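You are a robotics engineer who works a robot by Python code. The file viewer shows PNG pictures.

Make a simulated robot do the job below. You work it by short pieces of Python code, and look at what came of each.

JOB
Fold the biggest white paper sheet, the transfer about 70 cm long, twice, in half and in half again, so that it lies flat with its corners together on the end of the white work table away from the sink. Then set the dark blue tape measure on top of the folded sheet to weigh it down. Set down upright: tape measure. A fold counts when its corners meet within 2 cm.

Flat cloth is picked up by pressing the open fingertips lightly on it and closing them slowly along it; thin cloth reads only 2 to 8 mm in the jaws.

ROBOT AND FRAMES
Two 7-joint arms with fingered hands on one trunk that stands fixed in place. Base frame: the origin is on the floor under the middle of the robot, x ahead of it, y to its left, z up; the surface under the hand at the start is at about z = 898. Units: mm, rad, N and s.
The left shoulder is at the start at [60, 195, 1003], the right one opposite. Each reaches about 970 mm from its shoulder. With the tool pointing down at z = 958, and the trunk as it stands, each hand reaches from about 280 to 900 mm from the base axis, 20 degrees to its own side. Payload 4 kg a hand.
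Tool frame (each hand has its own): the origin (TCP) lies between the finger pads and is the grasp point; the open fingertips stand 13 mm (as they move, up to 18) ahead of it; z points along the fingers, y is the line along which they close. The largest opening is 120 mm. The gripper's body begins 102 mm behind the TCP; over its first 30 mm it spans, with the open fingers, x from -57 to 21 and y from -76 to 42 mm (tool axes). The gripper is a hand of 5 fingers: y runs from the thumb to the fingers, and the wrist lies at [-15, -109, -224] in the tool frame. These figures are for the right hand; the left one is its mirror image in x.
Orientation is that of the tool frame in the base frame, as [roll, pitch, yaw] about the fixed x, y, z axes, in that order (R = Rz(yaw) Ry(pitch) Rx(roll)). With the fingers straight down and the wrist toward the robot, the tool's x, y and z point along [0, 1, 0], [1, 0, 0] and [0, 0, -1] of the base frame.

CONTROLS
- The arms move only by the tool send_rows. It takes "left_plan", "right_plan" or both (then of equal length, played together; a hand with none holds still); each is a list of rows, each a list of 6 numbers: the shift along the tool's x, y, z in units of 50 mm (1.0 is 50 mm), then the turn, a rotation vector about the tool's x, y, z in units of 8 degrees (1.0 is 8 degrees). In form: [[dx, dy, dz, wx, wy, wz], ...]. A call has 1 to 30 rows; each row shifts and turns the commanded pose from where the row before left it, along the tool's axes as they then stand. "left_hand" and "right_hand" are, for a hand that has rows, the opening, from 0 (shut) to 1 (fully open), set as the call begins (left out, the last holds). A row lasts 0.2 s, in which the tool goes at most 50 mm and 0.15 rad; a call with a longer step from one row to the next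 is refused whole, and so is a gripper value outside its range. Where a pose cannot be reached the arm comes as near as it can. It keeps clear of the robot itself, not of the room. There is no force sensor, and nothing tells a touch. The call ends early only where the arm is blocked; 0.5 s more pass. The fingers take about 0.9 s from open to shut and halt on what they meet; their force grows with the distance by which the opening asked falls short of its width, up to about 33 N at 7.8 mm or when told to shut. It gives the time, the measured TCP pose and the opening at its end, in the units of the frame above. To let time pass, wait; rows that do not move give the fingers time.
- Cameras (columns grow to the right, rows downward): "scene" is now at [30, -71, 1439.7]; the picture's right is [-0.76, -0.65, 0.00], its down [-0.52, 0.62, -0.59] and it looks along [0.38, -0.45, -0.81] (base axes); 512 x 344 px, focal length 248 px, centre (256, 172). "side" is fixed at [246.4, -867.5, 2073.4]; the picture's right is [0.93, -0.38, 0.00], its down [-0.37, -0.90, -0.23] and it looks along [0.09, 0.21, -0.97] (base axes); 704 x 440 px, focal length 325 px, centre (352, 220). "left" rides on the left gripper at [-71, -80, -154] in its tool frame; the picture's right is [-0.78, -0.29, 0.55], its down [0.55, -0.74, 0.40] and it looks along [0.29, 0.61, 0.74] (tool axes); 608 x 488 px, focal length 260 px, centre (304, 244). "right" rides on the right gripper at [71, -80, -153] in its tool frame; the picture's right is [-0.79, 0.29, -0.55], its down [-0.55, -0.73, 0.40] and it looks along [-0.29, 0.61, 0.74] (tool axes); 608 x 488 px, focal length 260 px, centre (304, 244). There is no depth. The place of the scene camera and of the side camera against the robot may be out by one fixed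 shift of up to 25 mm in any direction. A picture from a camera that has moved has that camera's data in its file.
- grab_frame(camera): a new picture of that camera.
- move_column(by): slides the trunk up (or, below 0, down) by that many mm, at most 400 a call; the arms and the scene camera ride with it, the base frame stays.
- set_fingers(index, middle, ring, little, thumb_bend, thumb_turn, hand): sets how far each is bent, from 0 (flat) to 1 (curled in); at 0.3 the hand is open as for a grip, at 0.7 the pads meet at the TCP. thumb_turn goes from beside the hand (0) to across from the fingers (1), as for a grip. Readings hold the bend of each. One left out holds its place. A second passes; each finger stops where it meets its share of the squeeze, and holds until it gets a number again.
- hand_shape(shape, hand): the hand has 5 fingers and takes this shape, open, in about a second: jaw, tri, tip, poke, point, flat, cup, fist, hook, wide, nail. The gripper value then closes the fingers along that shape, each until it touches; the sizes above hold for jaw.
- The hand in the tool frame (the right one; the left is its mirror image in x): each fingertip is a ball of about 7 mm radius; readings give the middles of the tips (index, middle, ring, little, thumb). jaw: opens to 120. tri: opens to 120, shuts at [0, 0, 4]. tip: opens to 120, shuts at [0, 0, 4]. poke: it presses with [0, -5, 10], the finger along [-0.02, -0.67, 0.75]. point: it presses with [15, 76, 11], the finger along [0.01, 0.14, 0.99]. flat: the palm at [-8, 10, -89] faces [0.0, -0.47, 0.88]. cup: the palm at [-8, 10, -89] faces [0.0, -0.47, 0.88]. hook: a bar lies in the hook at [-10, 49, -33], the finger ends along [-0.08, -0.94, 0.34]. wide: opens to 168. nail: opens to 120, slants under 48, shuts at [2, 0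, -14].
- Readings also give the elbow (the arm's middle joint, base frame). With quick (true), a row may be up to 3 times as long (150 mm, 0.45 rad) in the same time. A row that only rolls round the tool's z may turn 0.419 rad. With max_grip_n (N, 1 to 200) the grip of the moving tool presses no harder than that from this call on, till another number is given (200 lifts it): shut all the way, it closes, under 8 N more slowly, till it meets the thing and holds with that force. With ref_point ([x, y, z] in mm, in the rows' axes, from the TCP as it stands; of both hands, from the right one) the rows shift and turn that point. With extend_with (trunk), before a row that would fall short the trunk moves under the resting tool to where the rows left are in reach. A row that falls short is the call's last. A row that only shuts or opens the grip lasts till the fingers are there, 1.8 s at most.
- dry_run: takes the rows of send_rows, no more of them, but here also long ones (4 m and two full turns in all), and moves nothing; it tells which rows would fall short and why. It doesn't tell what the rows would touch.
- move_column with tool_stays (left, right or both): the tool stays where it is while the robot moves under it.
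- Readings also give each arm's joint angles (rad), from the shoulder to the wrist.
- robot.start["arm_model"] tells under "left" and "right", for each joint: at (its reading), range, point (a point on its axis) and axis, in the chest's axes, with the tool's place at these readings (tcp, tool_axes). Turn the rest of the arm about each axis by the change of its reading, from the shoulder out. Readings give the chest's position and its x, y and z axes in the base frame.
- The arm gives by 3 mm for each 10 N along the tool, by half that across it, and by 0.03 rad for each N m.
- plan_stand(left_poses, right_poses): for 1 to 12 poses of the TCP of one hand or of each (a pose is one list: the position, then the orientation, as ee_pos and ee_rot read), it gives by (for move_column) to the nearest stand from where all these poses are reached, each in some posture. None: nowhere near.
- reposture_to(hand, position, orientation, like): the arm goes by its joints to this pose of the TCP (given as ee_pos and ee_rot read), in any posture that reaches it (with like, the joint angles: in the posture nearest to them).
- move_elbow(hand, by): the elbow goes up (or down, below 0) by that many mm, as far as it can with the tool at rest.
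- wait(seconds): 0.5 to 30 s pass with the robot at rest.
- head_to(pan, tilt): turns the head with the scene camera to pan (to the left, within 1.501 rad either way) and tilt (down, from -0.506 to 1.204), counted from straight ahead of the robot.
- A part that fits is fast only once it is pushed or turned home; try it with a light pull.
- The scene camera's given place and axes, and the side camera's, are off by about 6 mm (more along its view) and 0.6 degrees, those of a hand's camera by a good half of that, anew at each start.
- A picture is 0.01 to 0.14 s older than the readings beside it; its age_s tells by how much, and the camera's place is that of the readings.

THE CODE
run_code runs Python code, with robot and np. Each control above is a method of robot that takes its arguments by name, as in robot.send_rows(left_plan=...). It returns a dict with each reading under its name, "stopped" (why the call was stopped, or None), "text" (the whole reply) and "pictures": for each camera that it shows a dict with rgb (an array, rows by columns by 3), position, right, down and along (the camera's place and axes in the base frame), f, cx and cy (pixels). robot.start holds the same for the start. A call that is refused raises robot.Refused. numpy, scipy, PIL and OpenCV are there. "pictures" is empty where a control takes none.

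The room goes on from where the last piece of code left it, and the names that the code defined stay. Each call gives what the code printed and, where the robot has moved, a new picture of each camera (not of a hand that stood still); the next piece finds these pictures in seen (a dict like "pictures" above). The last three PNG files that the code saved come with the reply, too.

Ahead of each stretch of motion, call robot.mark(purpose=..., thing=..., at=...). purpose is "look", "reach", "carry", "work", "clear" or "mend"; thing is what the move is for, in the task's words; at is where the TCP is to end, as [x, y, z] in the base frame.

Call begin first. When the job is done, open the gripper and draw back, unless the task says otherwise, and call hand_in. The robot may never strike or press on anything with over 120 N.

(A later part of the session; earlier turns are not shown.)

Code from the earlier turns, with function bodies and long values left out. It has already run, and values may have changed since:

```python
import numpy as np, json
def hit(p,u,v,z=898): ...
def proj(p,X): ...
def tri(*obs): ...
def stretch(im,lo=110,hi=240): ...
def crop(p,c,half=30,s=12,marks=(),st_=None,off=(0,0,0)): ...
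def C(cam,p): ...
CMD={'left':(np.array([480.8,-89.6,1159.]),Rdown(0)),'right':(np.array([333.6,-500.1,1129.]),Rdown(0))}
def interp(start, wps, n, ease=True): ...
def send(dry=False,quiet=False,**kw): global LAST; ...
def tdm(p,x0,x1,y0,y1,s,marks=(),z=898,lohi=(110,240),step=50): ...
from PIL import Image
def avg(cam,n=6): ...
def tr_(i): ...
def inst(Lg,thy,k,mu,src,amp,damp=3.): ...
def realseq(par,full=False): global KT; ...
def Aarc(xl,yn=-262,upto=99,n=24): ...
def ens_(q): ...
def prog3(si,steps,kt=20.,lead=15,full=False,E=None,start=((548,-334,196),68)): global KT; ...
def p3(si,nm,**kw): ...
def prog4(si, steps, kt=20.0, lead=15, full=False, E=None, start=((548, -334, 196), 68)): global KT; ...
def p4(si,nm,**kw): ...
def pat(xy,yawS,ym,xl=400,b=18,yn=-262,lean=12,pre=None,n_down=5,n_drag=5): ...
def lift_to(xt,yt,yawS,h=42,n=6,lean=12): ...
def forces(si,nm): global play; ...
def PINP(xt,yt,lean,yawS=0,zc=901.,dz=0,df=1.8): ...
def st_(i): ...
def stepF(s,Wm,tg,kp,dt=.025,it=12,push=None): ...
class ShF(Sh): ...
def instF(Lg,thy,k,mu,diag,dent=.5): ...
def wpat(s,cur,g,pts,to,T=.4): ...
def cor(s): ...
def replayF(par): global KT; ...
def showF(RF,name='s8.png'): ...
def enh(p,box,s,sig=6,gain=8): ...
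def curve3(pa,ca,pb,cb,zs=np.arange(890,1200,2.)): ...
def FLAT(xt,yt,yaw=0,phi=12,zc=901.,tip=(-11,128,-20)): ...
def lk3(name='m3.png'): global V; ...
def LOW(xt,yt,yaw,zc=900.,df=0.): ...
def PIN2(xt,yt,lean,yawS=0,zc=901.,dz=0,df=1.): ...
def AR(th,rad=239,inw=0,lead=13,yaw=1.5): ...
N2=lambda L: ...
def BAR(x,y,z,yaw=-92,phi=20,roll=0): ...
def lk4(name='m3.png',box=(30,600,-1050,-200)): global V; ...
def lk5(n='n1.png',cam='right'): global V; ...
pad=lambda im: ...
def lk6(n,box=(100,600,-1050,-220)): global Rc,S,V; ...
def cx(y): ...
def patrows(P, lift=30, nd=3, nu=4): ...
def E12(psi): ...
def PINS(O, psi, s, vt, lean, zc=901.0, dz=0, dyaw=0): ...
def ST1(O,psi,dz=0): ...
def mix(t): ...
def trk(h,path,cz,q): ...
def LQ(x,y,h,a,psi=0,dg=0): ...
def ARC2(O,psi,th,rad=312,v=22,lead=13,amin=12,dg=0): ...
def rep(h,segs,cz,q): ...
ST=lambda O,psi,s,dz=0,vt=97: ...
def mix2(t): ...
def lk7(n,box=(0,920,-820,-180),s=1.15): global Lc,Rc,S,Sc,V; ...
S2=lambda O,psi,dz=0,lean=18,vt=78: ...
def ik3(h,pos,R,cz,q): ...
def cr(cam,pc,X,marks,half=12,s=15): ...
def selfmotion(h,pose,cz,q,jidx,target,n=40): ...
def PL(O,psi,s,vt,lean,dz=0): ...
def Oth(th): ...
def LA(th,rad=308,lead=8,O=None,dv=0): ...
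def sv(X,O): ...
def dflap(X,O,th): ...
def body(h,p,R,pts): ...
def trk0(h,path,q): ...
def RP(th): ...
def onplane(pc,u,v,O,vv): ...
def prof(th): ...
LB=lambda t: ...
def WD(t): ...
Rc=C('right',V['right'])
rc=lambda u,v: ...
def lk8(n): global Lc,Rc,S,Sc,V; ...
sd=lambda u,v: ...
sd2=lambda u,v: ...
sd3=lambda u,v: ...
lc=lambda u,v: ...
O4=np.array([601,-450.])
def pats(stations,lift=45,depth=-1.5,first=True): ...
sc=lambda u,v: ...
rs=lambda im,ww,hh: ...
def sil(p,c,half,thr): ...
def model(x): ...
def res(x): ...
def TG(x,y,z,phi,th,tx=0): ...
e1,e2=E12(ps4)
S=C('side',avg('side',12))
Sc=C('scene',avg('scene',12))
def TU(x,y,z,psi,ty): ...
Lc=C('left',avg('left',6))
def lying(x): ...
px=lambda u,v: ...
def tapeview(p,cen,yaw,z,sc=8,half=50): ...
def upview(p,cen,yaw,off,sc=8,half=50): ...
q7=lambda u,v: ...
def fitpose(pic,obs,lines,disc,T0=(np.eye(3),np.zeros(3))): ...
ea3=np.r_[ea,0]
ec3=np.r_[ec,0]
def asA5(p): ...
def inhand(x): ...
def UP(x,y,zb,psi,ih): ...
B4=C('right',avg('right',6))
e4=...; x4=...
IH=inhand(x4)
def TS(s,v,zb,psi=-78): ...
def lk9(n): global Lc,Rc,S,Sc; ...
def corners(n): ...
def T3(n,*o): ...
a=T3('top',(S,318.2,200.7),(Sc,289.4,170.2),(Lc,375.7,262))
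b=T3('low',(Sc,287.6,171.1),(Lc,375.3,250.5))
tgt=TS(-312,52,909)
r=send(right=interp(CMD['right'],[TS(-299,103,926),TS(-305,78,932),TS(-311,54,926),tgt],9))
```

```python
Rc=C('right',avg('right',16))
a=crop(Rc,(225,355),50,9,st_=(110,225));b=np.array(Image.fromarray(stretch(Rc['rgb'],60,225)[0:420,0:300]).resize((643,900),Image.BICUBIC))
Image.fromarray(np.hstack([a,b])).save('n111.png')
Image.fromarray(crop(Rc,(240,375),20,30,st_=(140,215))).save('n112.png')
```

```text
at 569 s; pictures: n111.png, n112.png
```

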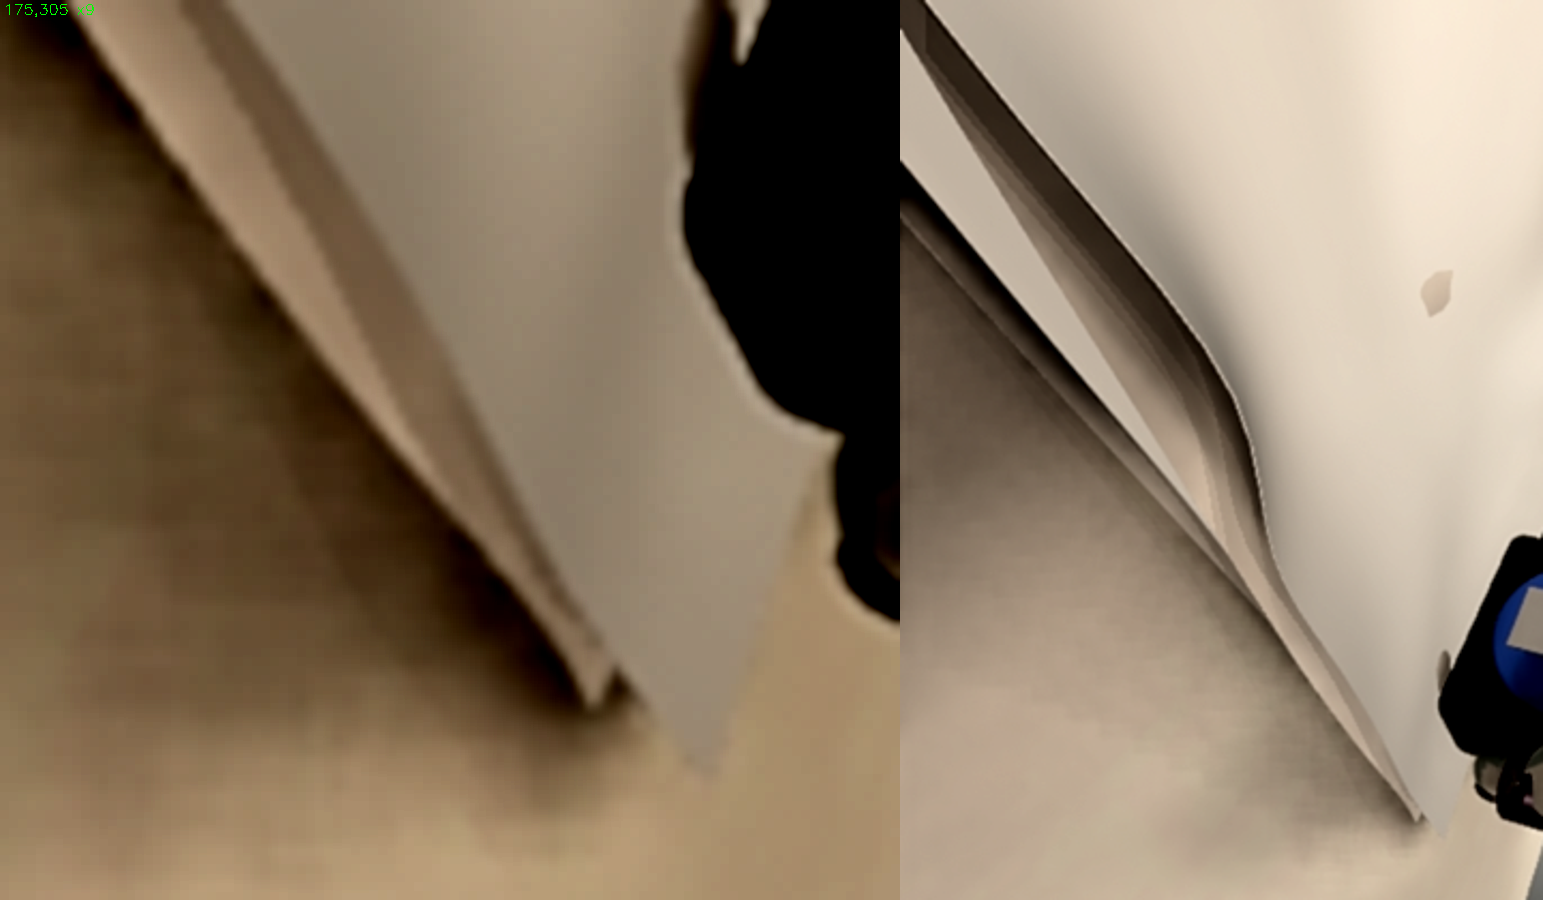

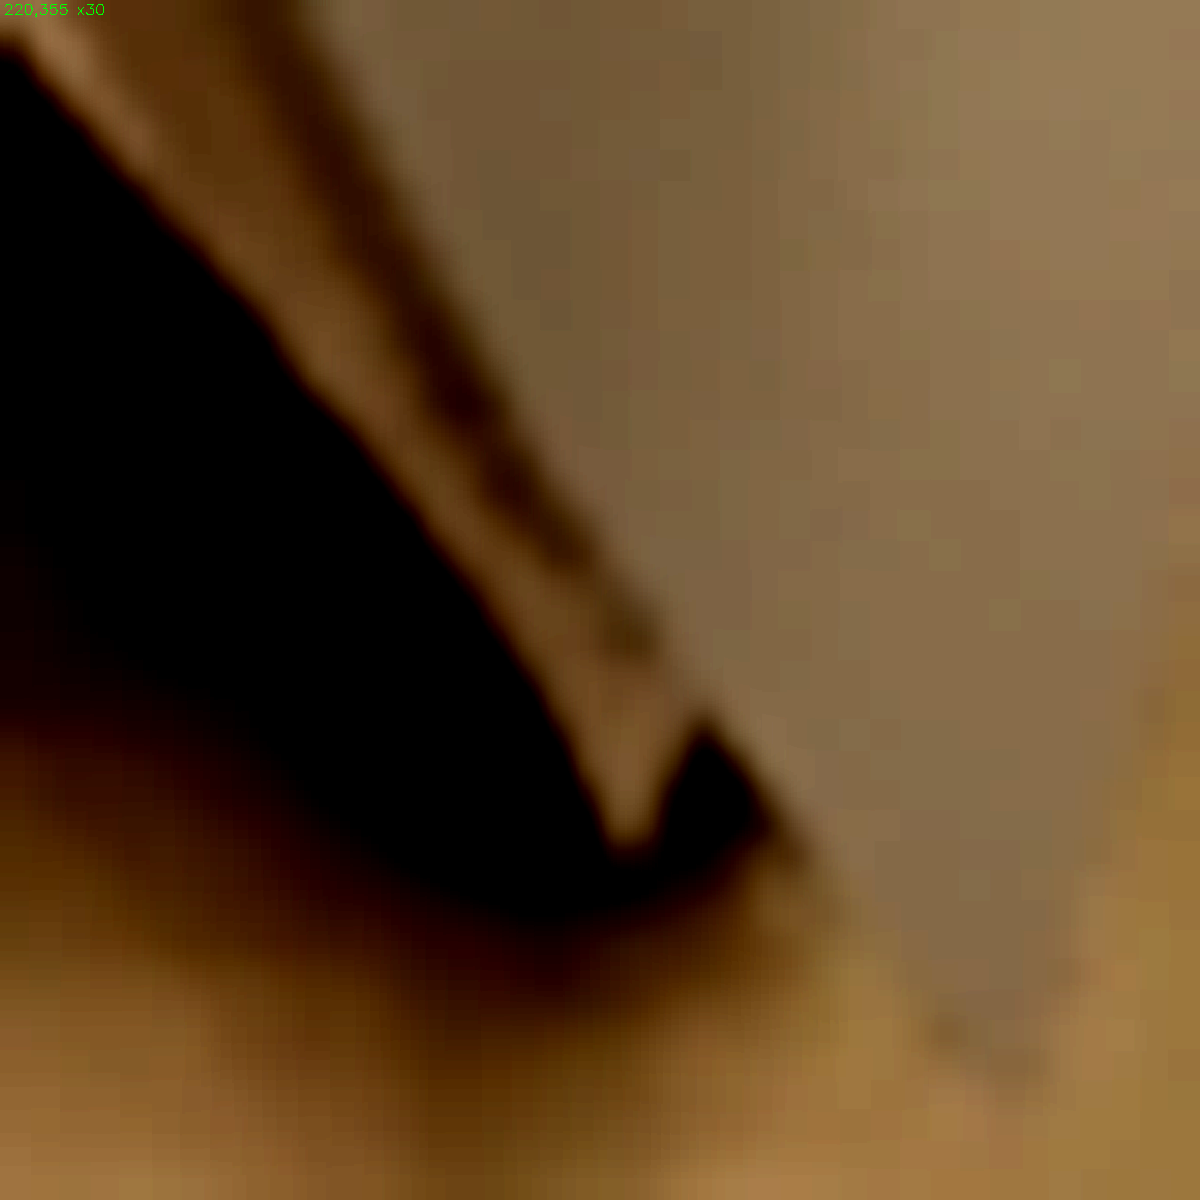

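View /workdir/runs/start0/n79.png

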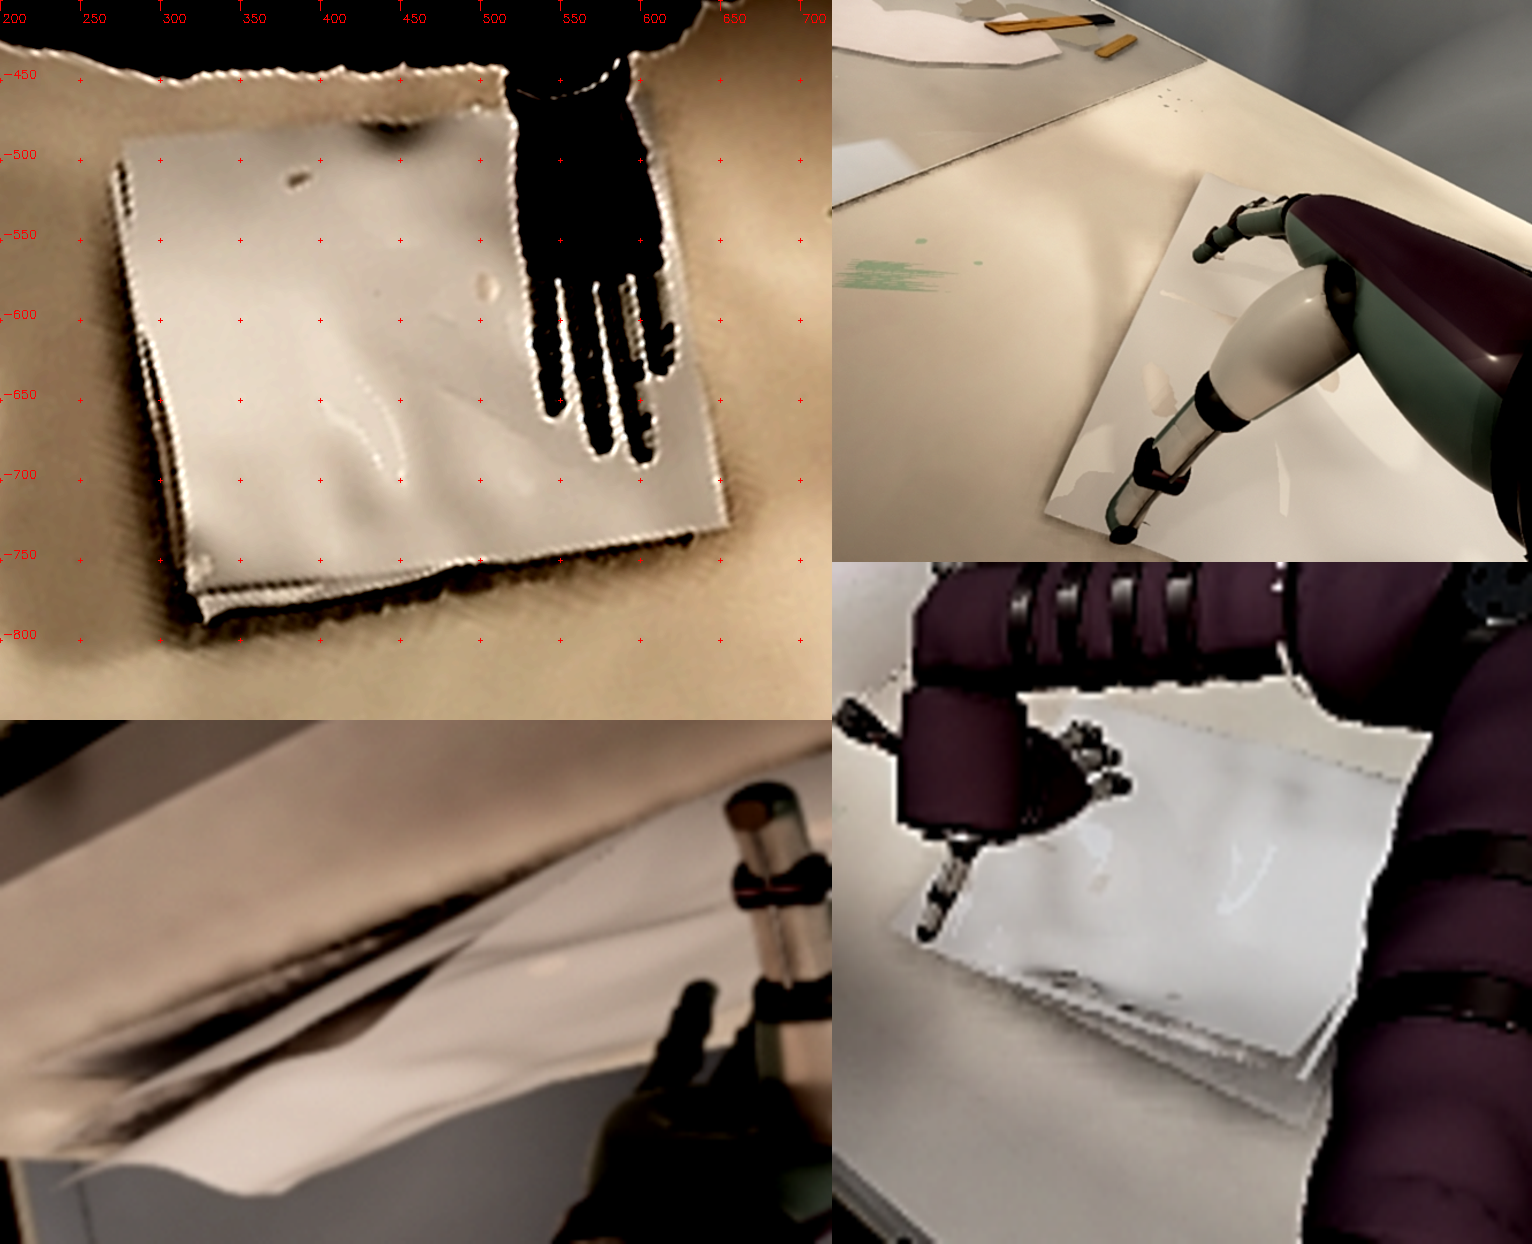

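View /workdir/runs/start0/n69.png

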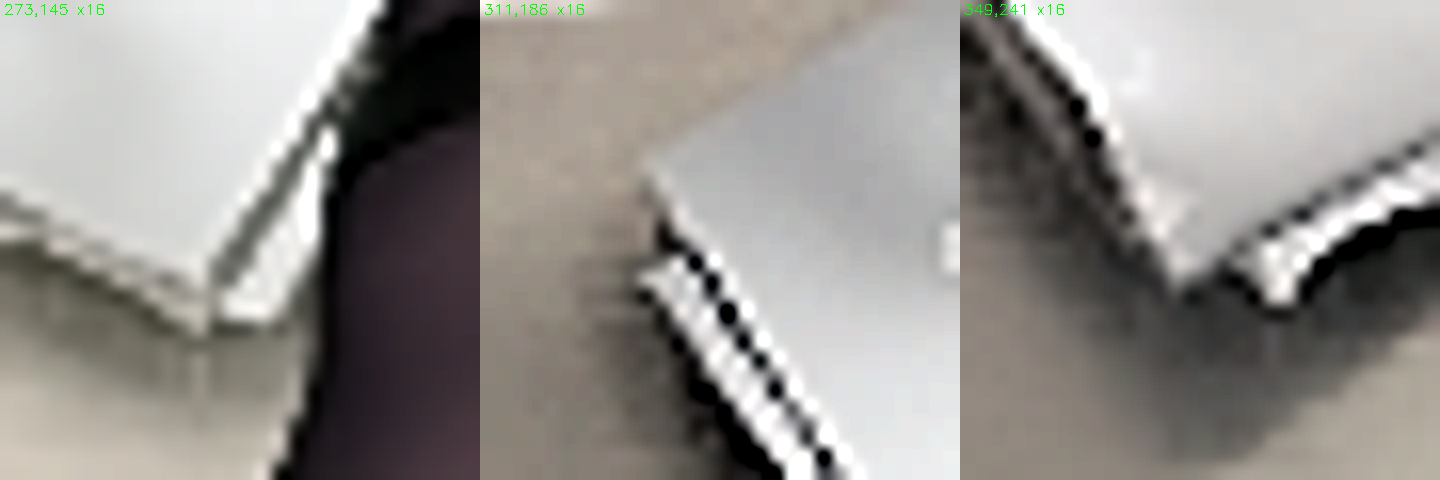

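View /workdir/runs/start0/n77.png

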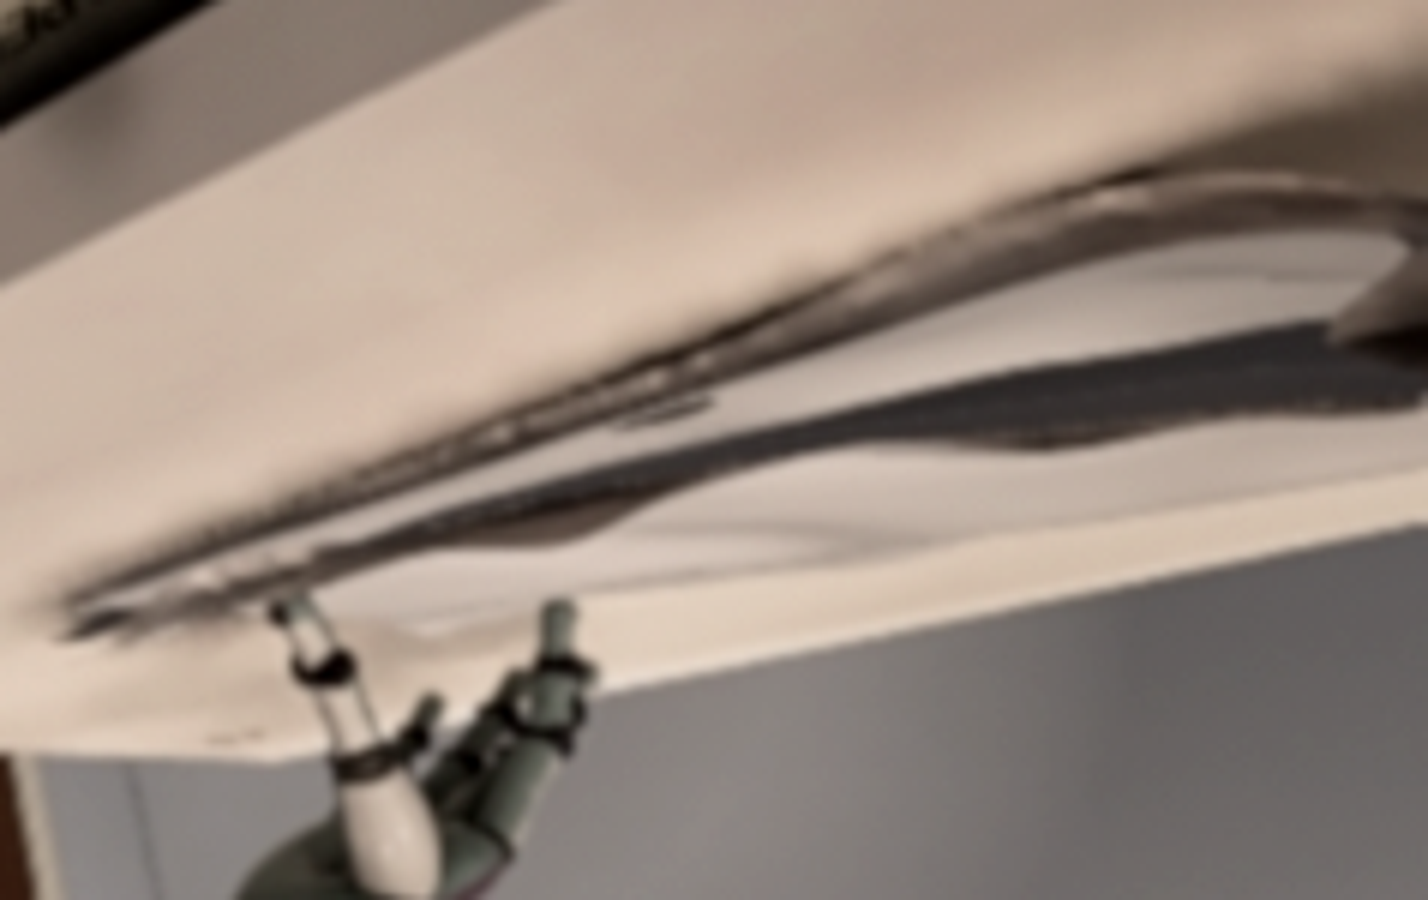

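```python
T3('n69 top',(S,321.5,196.3),(Sc,285.8,163.9));T3('n69 layer2',(S,321.1,203.6),(Sc,290,165.1))
print('n79 bottom',sv(hit(Sc,289.6,169.6,901),O4))
lp=lambda u,v:(370+u/3.496,150+(v-720)/3.496)
sp=lambda u,v:tuple(proj(S,[200+u/1.6,-400-v/1.6,899]))
T3('n79 bottom',(Sc,289.6,169.6),(Lc,*lp(25,1072)))
T3('n79 layer2',(Sc,289,161.1),(S,*sp(112,177)))
T3('n79 layer3',(Sc,286.2,160.3),(S,*sp(120,157)))
T3('n79 top',(Sc,287.2,157.1),(S,*sp(122,140)))
print('now:')
t4=T3('top',(S,306+318/25,189+315/25),(Sc,280+265/30,156+452/30),(Rc,254,391.5))
for z in (902,905,908): print('visible lower',sv(hit(Rc,241,383.5,z),O4),'top',sv(hit(Rc,254,391.5,z+3),O4))
for n,pts in dict(layer1=[(0,100),(60,165),(120,232),(160,277)],layer2=[(0,75),(60,147),(130,228)],layer3=[(15,30),(130,222),(168,287),(215,348)]).items():
    print(n,[sv(hit(Rc,*p,902 if n=='layer1' else 908),O4)[:2].round().tolist() for p in pts])
```

```text
n69 top [-331.4   -8.7   39.1] [array([-0.3,  0.3]), array([-0.5, -0.2])]
n69 layer2 [-343.8    7.6   20.1] [array([ 0.1, -0.1]), array([0.1, 0.1])]
n79 bottom [-346.     2.6    2. ]
n79 bottom [-344.5    6.6   -1.6] [array([-0.1, -0.4]), array([-0.6, -0.3])]
n79 layer2 [-339.3    4.1   43. ] [array([0.2, 0.1]), array([ 0.2, -0.2])]
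n79 layer3 [-332.4   -4.    52. ] [array([0.4, 0.1]), array([ 0.3, -0.3])]
n79 top [-333.1   -6.8   73. ] [array([-0.2, -0.1]), array([-0.1,  0.1])]
now:
top [-347.    -7.7    8.2] [array([-0.2, -0.1]), array([-0. , -0.3]), array([-1. , -0.2])]
visible lower [-333.    -7.4    3. ] top [-355.8   -6.6    6. ]
visible lower [-325.3   -8.3    6. ] top [-346.9   -7.7    9. ]
visible lower [-317.7   -9.3    9. ] top [-338.    -8.7   12. ]
layer1 [[-157.0, 2.0], [-171.0, 2.0], [-194.0, 2.0], [-217.0, 2.0]]
layer2 [[-153.0, 3.0], [-166.0, 2.0], [-191.0, 2.0]]
layer3 [[-148.0, 10.0], [-190.0, 3.0], [-217.0, -1.0], [-268.0, -5.0]]
at 569 s; pictures: none, as the robot has not moved
```

```python
Sc2,S2,Lc2,Rc2=Sc,S,Lc,Rc
tgt=TS(-311,62,907)
robot.mark(purpose='work',thing='top flap of the folded sheet, squared up under the tape measure',at=[float(v) for v in tgt[0]])
r=send(right=[TS(-312,52,907),TS(-312,54,907),TS(-311.7,57,907),TS(-311.3,60,907),tgt]);print(r['right_width'],r['right_fingertips'])
lk9('n113.png');corners('n114.png')
def cmp(n,A,B,cs):
    Image.fromarray(np.vstack([np.hstack([crop(p,c,10,22,st_=(120,245)) for c in cs]) for p in(A,B)])).save(n)
cmp('n115.png',S2,S,[(320,202),(361,261),(397,157),(436,213)])
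```

```text
t 570.4 stopped None chest 1168.1
right [ 314.7 -571.6  931. ] err [-0.4  1.6 -0.4] rot [ 0.1 -0.1  0.2] w 65.6 elbow [397.2, -98.7, 1211.9]
65.6 [[8.0, 38.4, 5.2], [-8.7, 38.7, 4.6], [-24.8, -5.5, -77.5], [-37.3, -7.2, -83.9], [0.2, -41.9, 4.0]]
at 570 s; pictures: scene, right, side, n113.png, n114.png, n115.png
```

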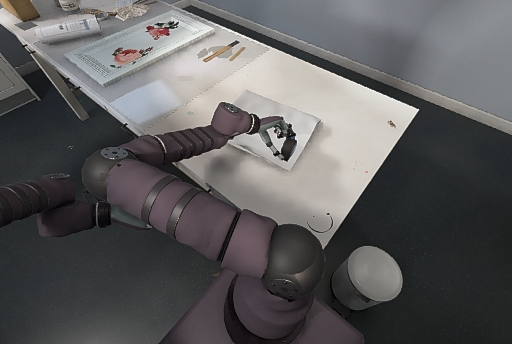

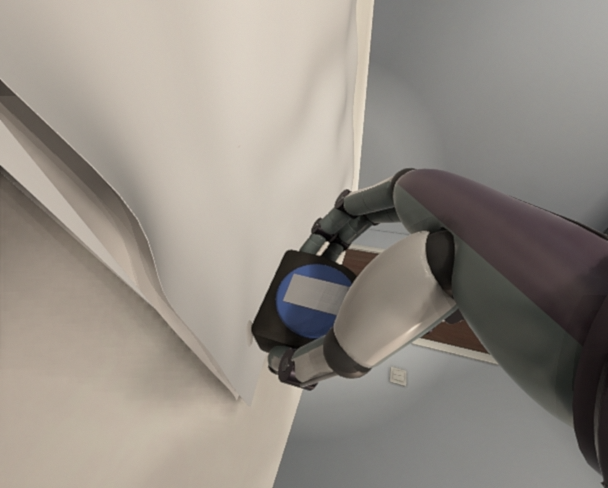

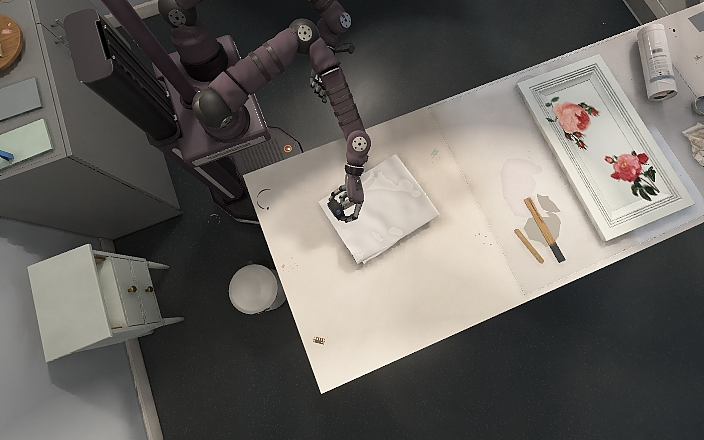

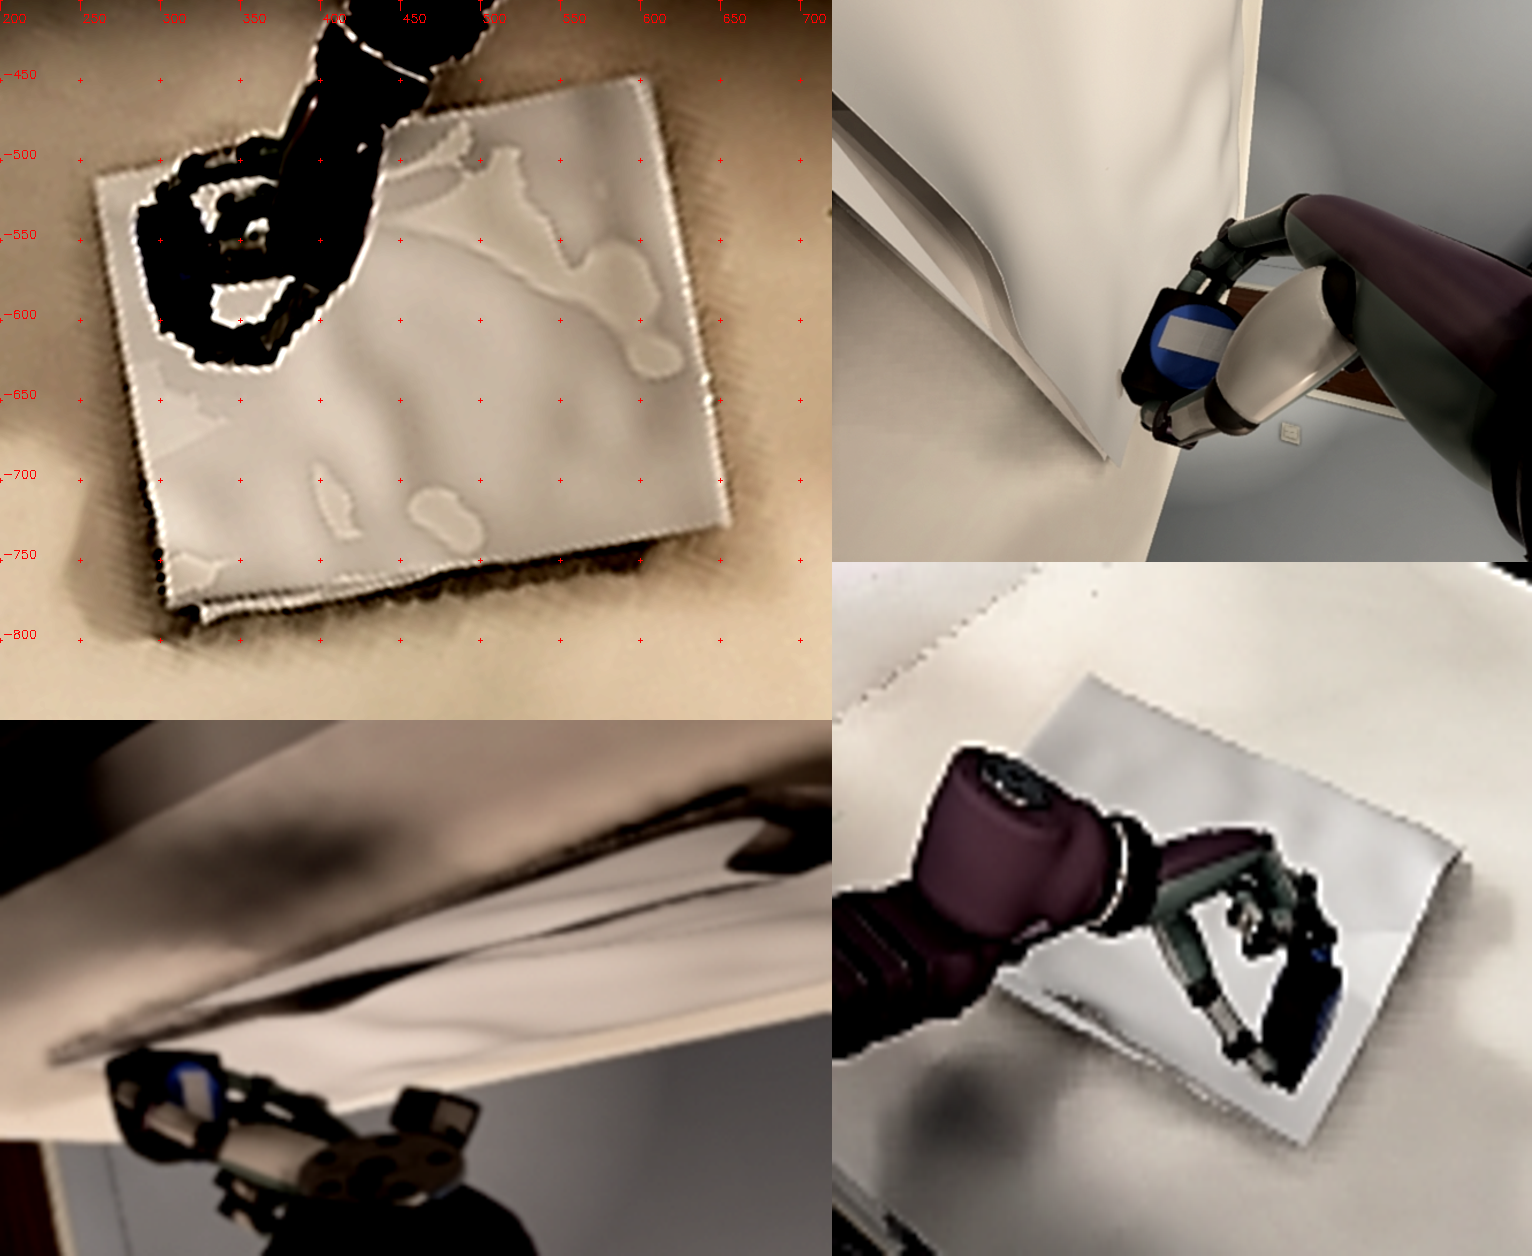

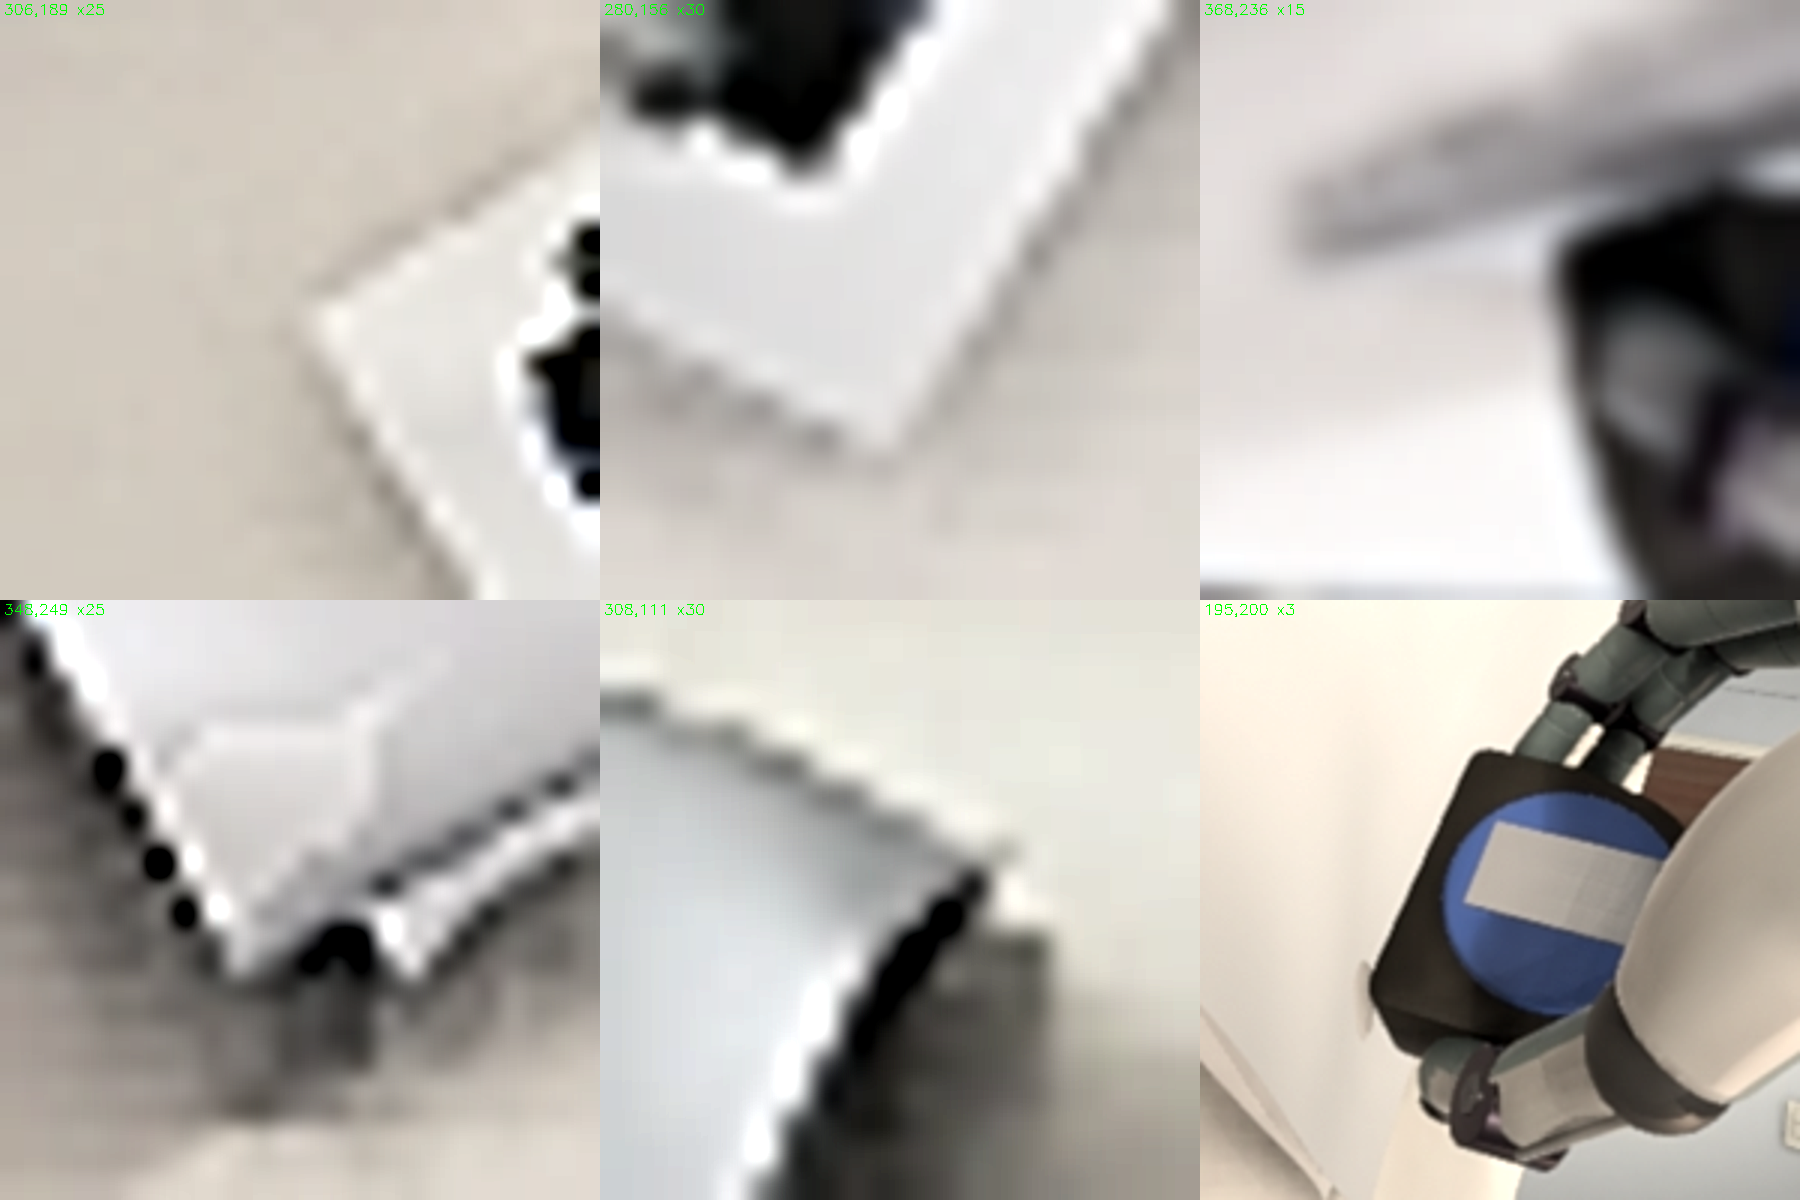

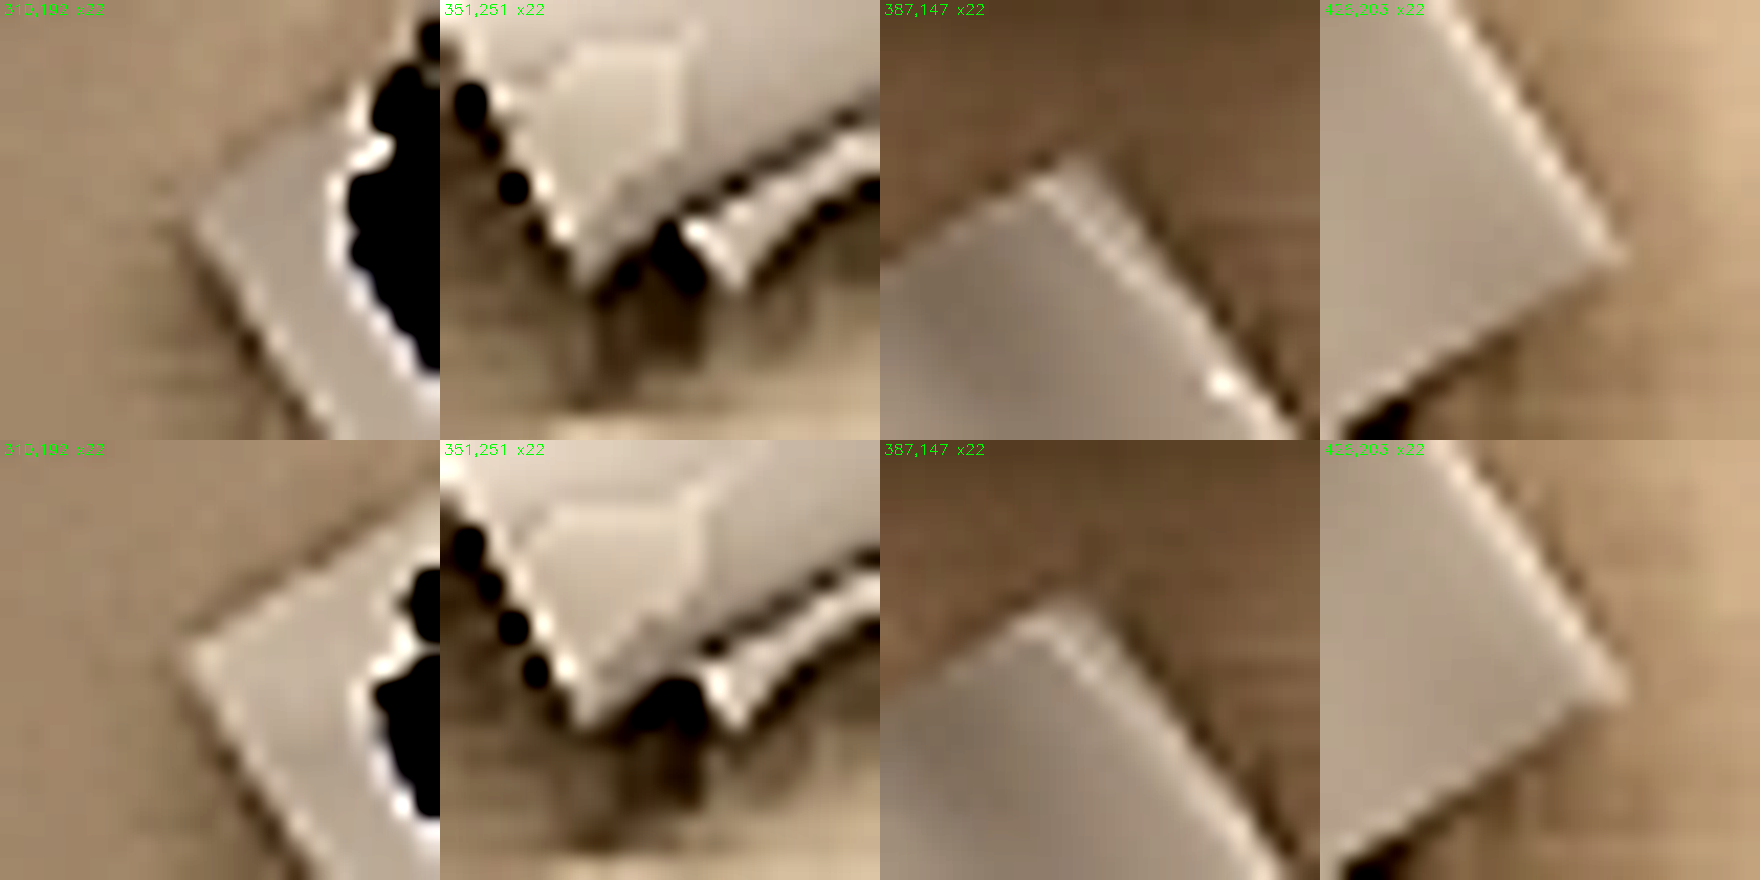

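```python
Rc3=Rc
tgt=TS(-312,53,902.5)
robot.mark(purpose='carry',thing='dark blue tape measure, seated on the folded sheet',at=[float(v) for v in tgt[0]])
r=send(right=[TS(-311.5,58,907),TS(-312,54,906),TS(-312,53,904),tgt]);print(r['right_width'],r['right_fingertips'])
lk9('n116.png')
Image.fromarray(np.vstack([np.hstack([crop(a,(300,303),60,7,st_=(5,130)) for a in(Rc3,Rc)]),np.hstack([crop(a,(235,365),42,10,st_=(100,220)) for a in(Rc2,Rc)])])).save('n117.png')
```

```text
t 571.7 stopped None chest 1168.1
right [ 311.6 -563.6  927.7] err [-0.7  1.   0.8] rot [-0.  -0.1  0.2] w 65.6 elbow [397.7, -90.4, 1211.9]
65.6 [[8.0, 38.4, 5.2], [-8.7, 38.7, 4.6], [-24.8, -5.5, -77.5], [-37.3, -7.2, -83.9], [0.2, -41.9, 4.0]]
at 572 s; pictures: scene, right, side, n116.png, n117.png
```

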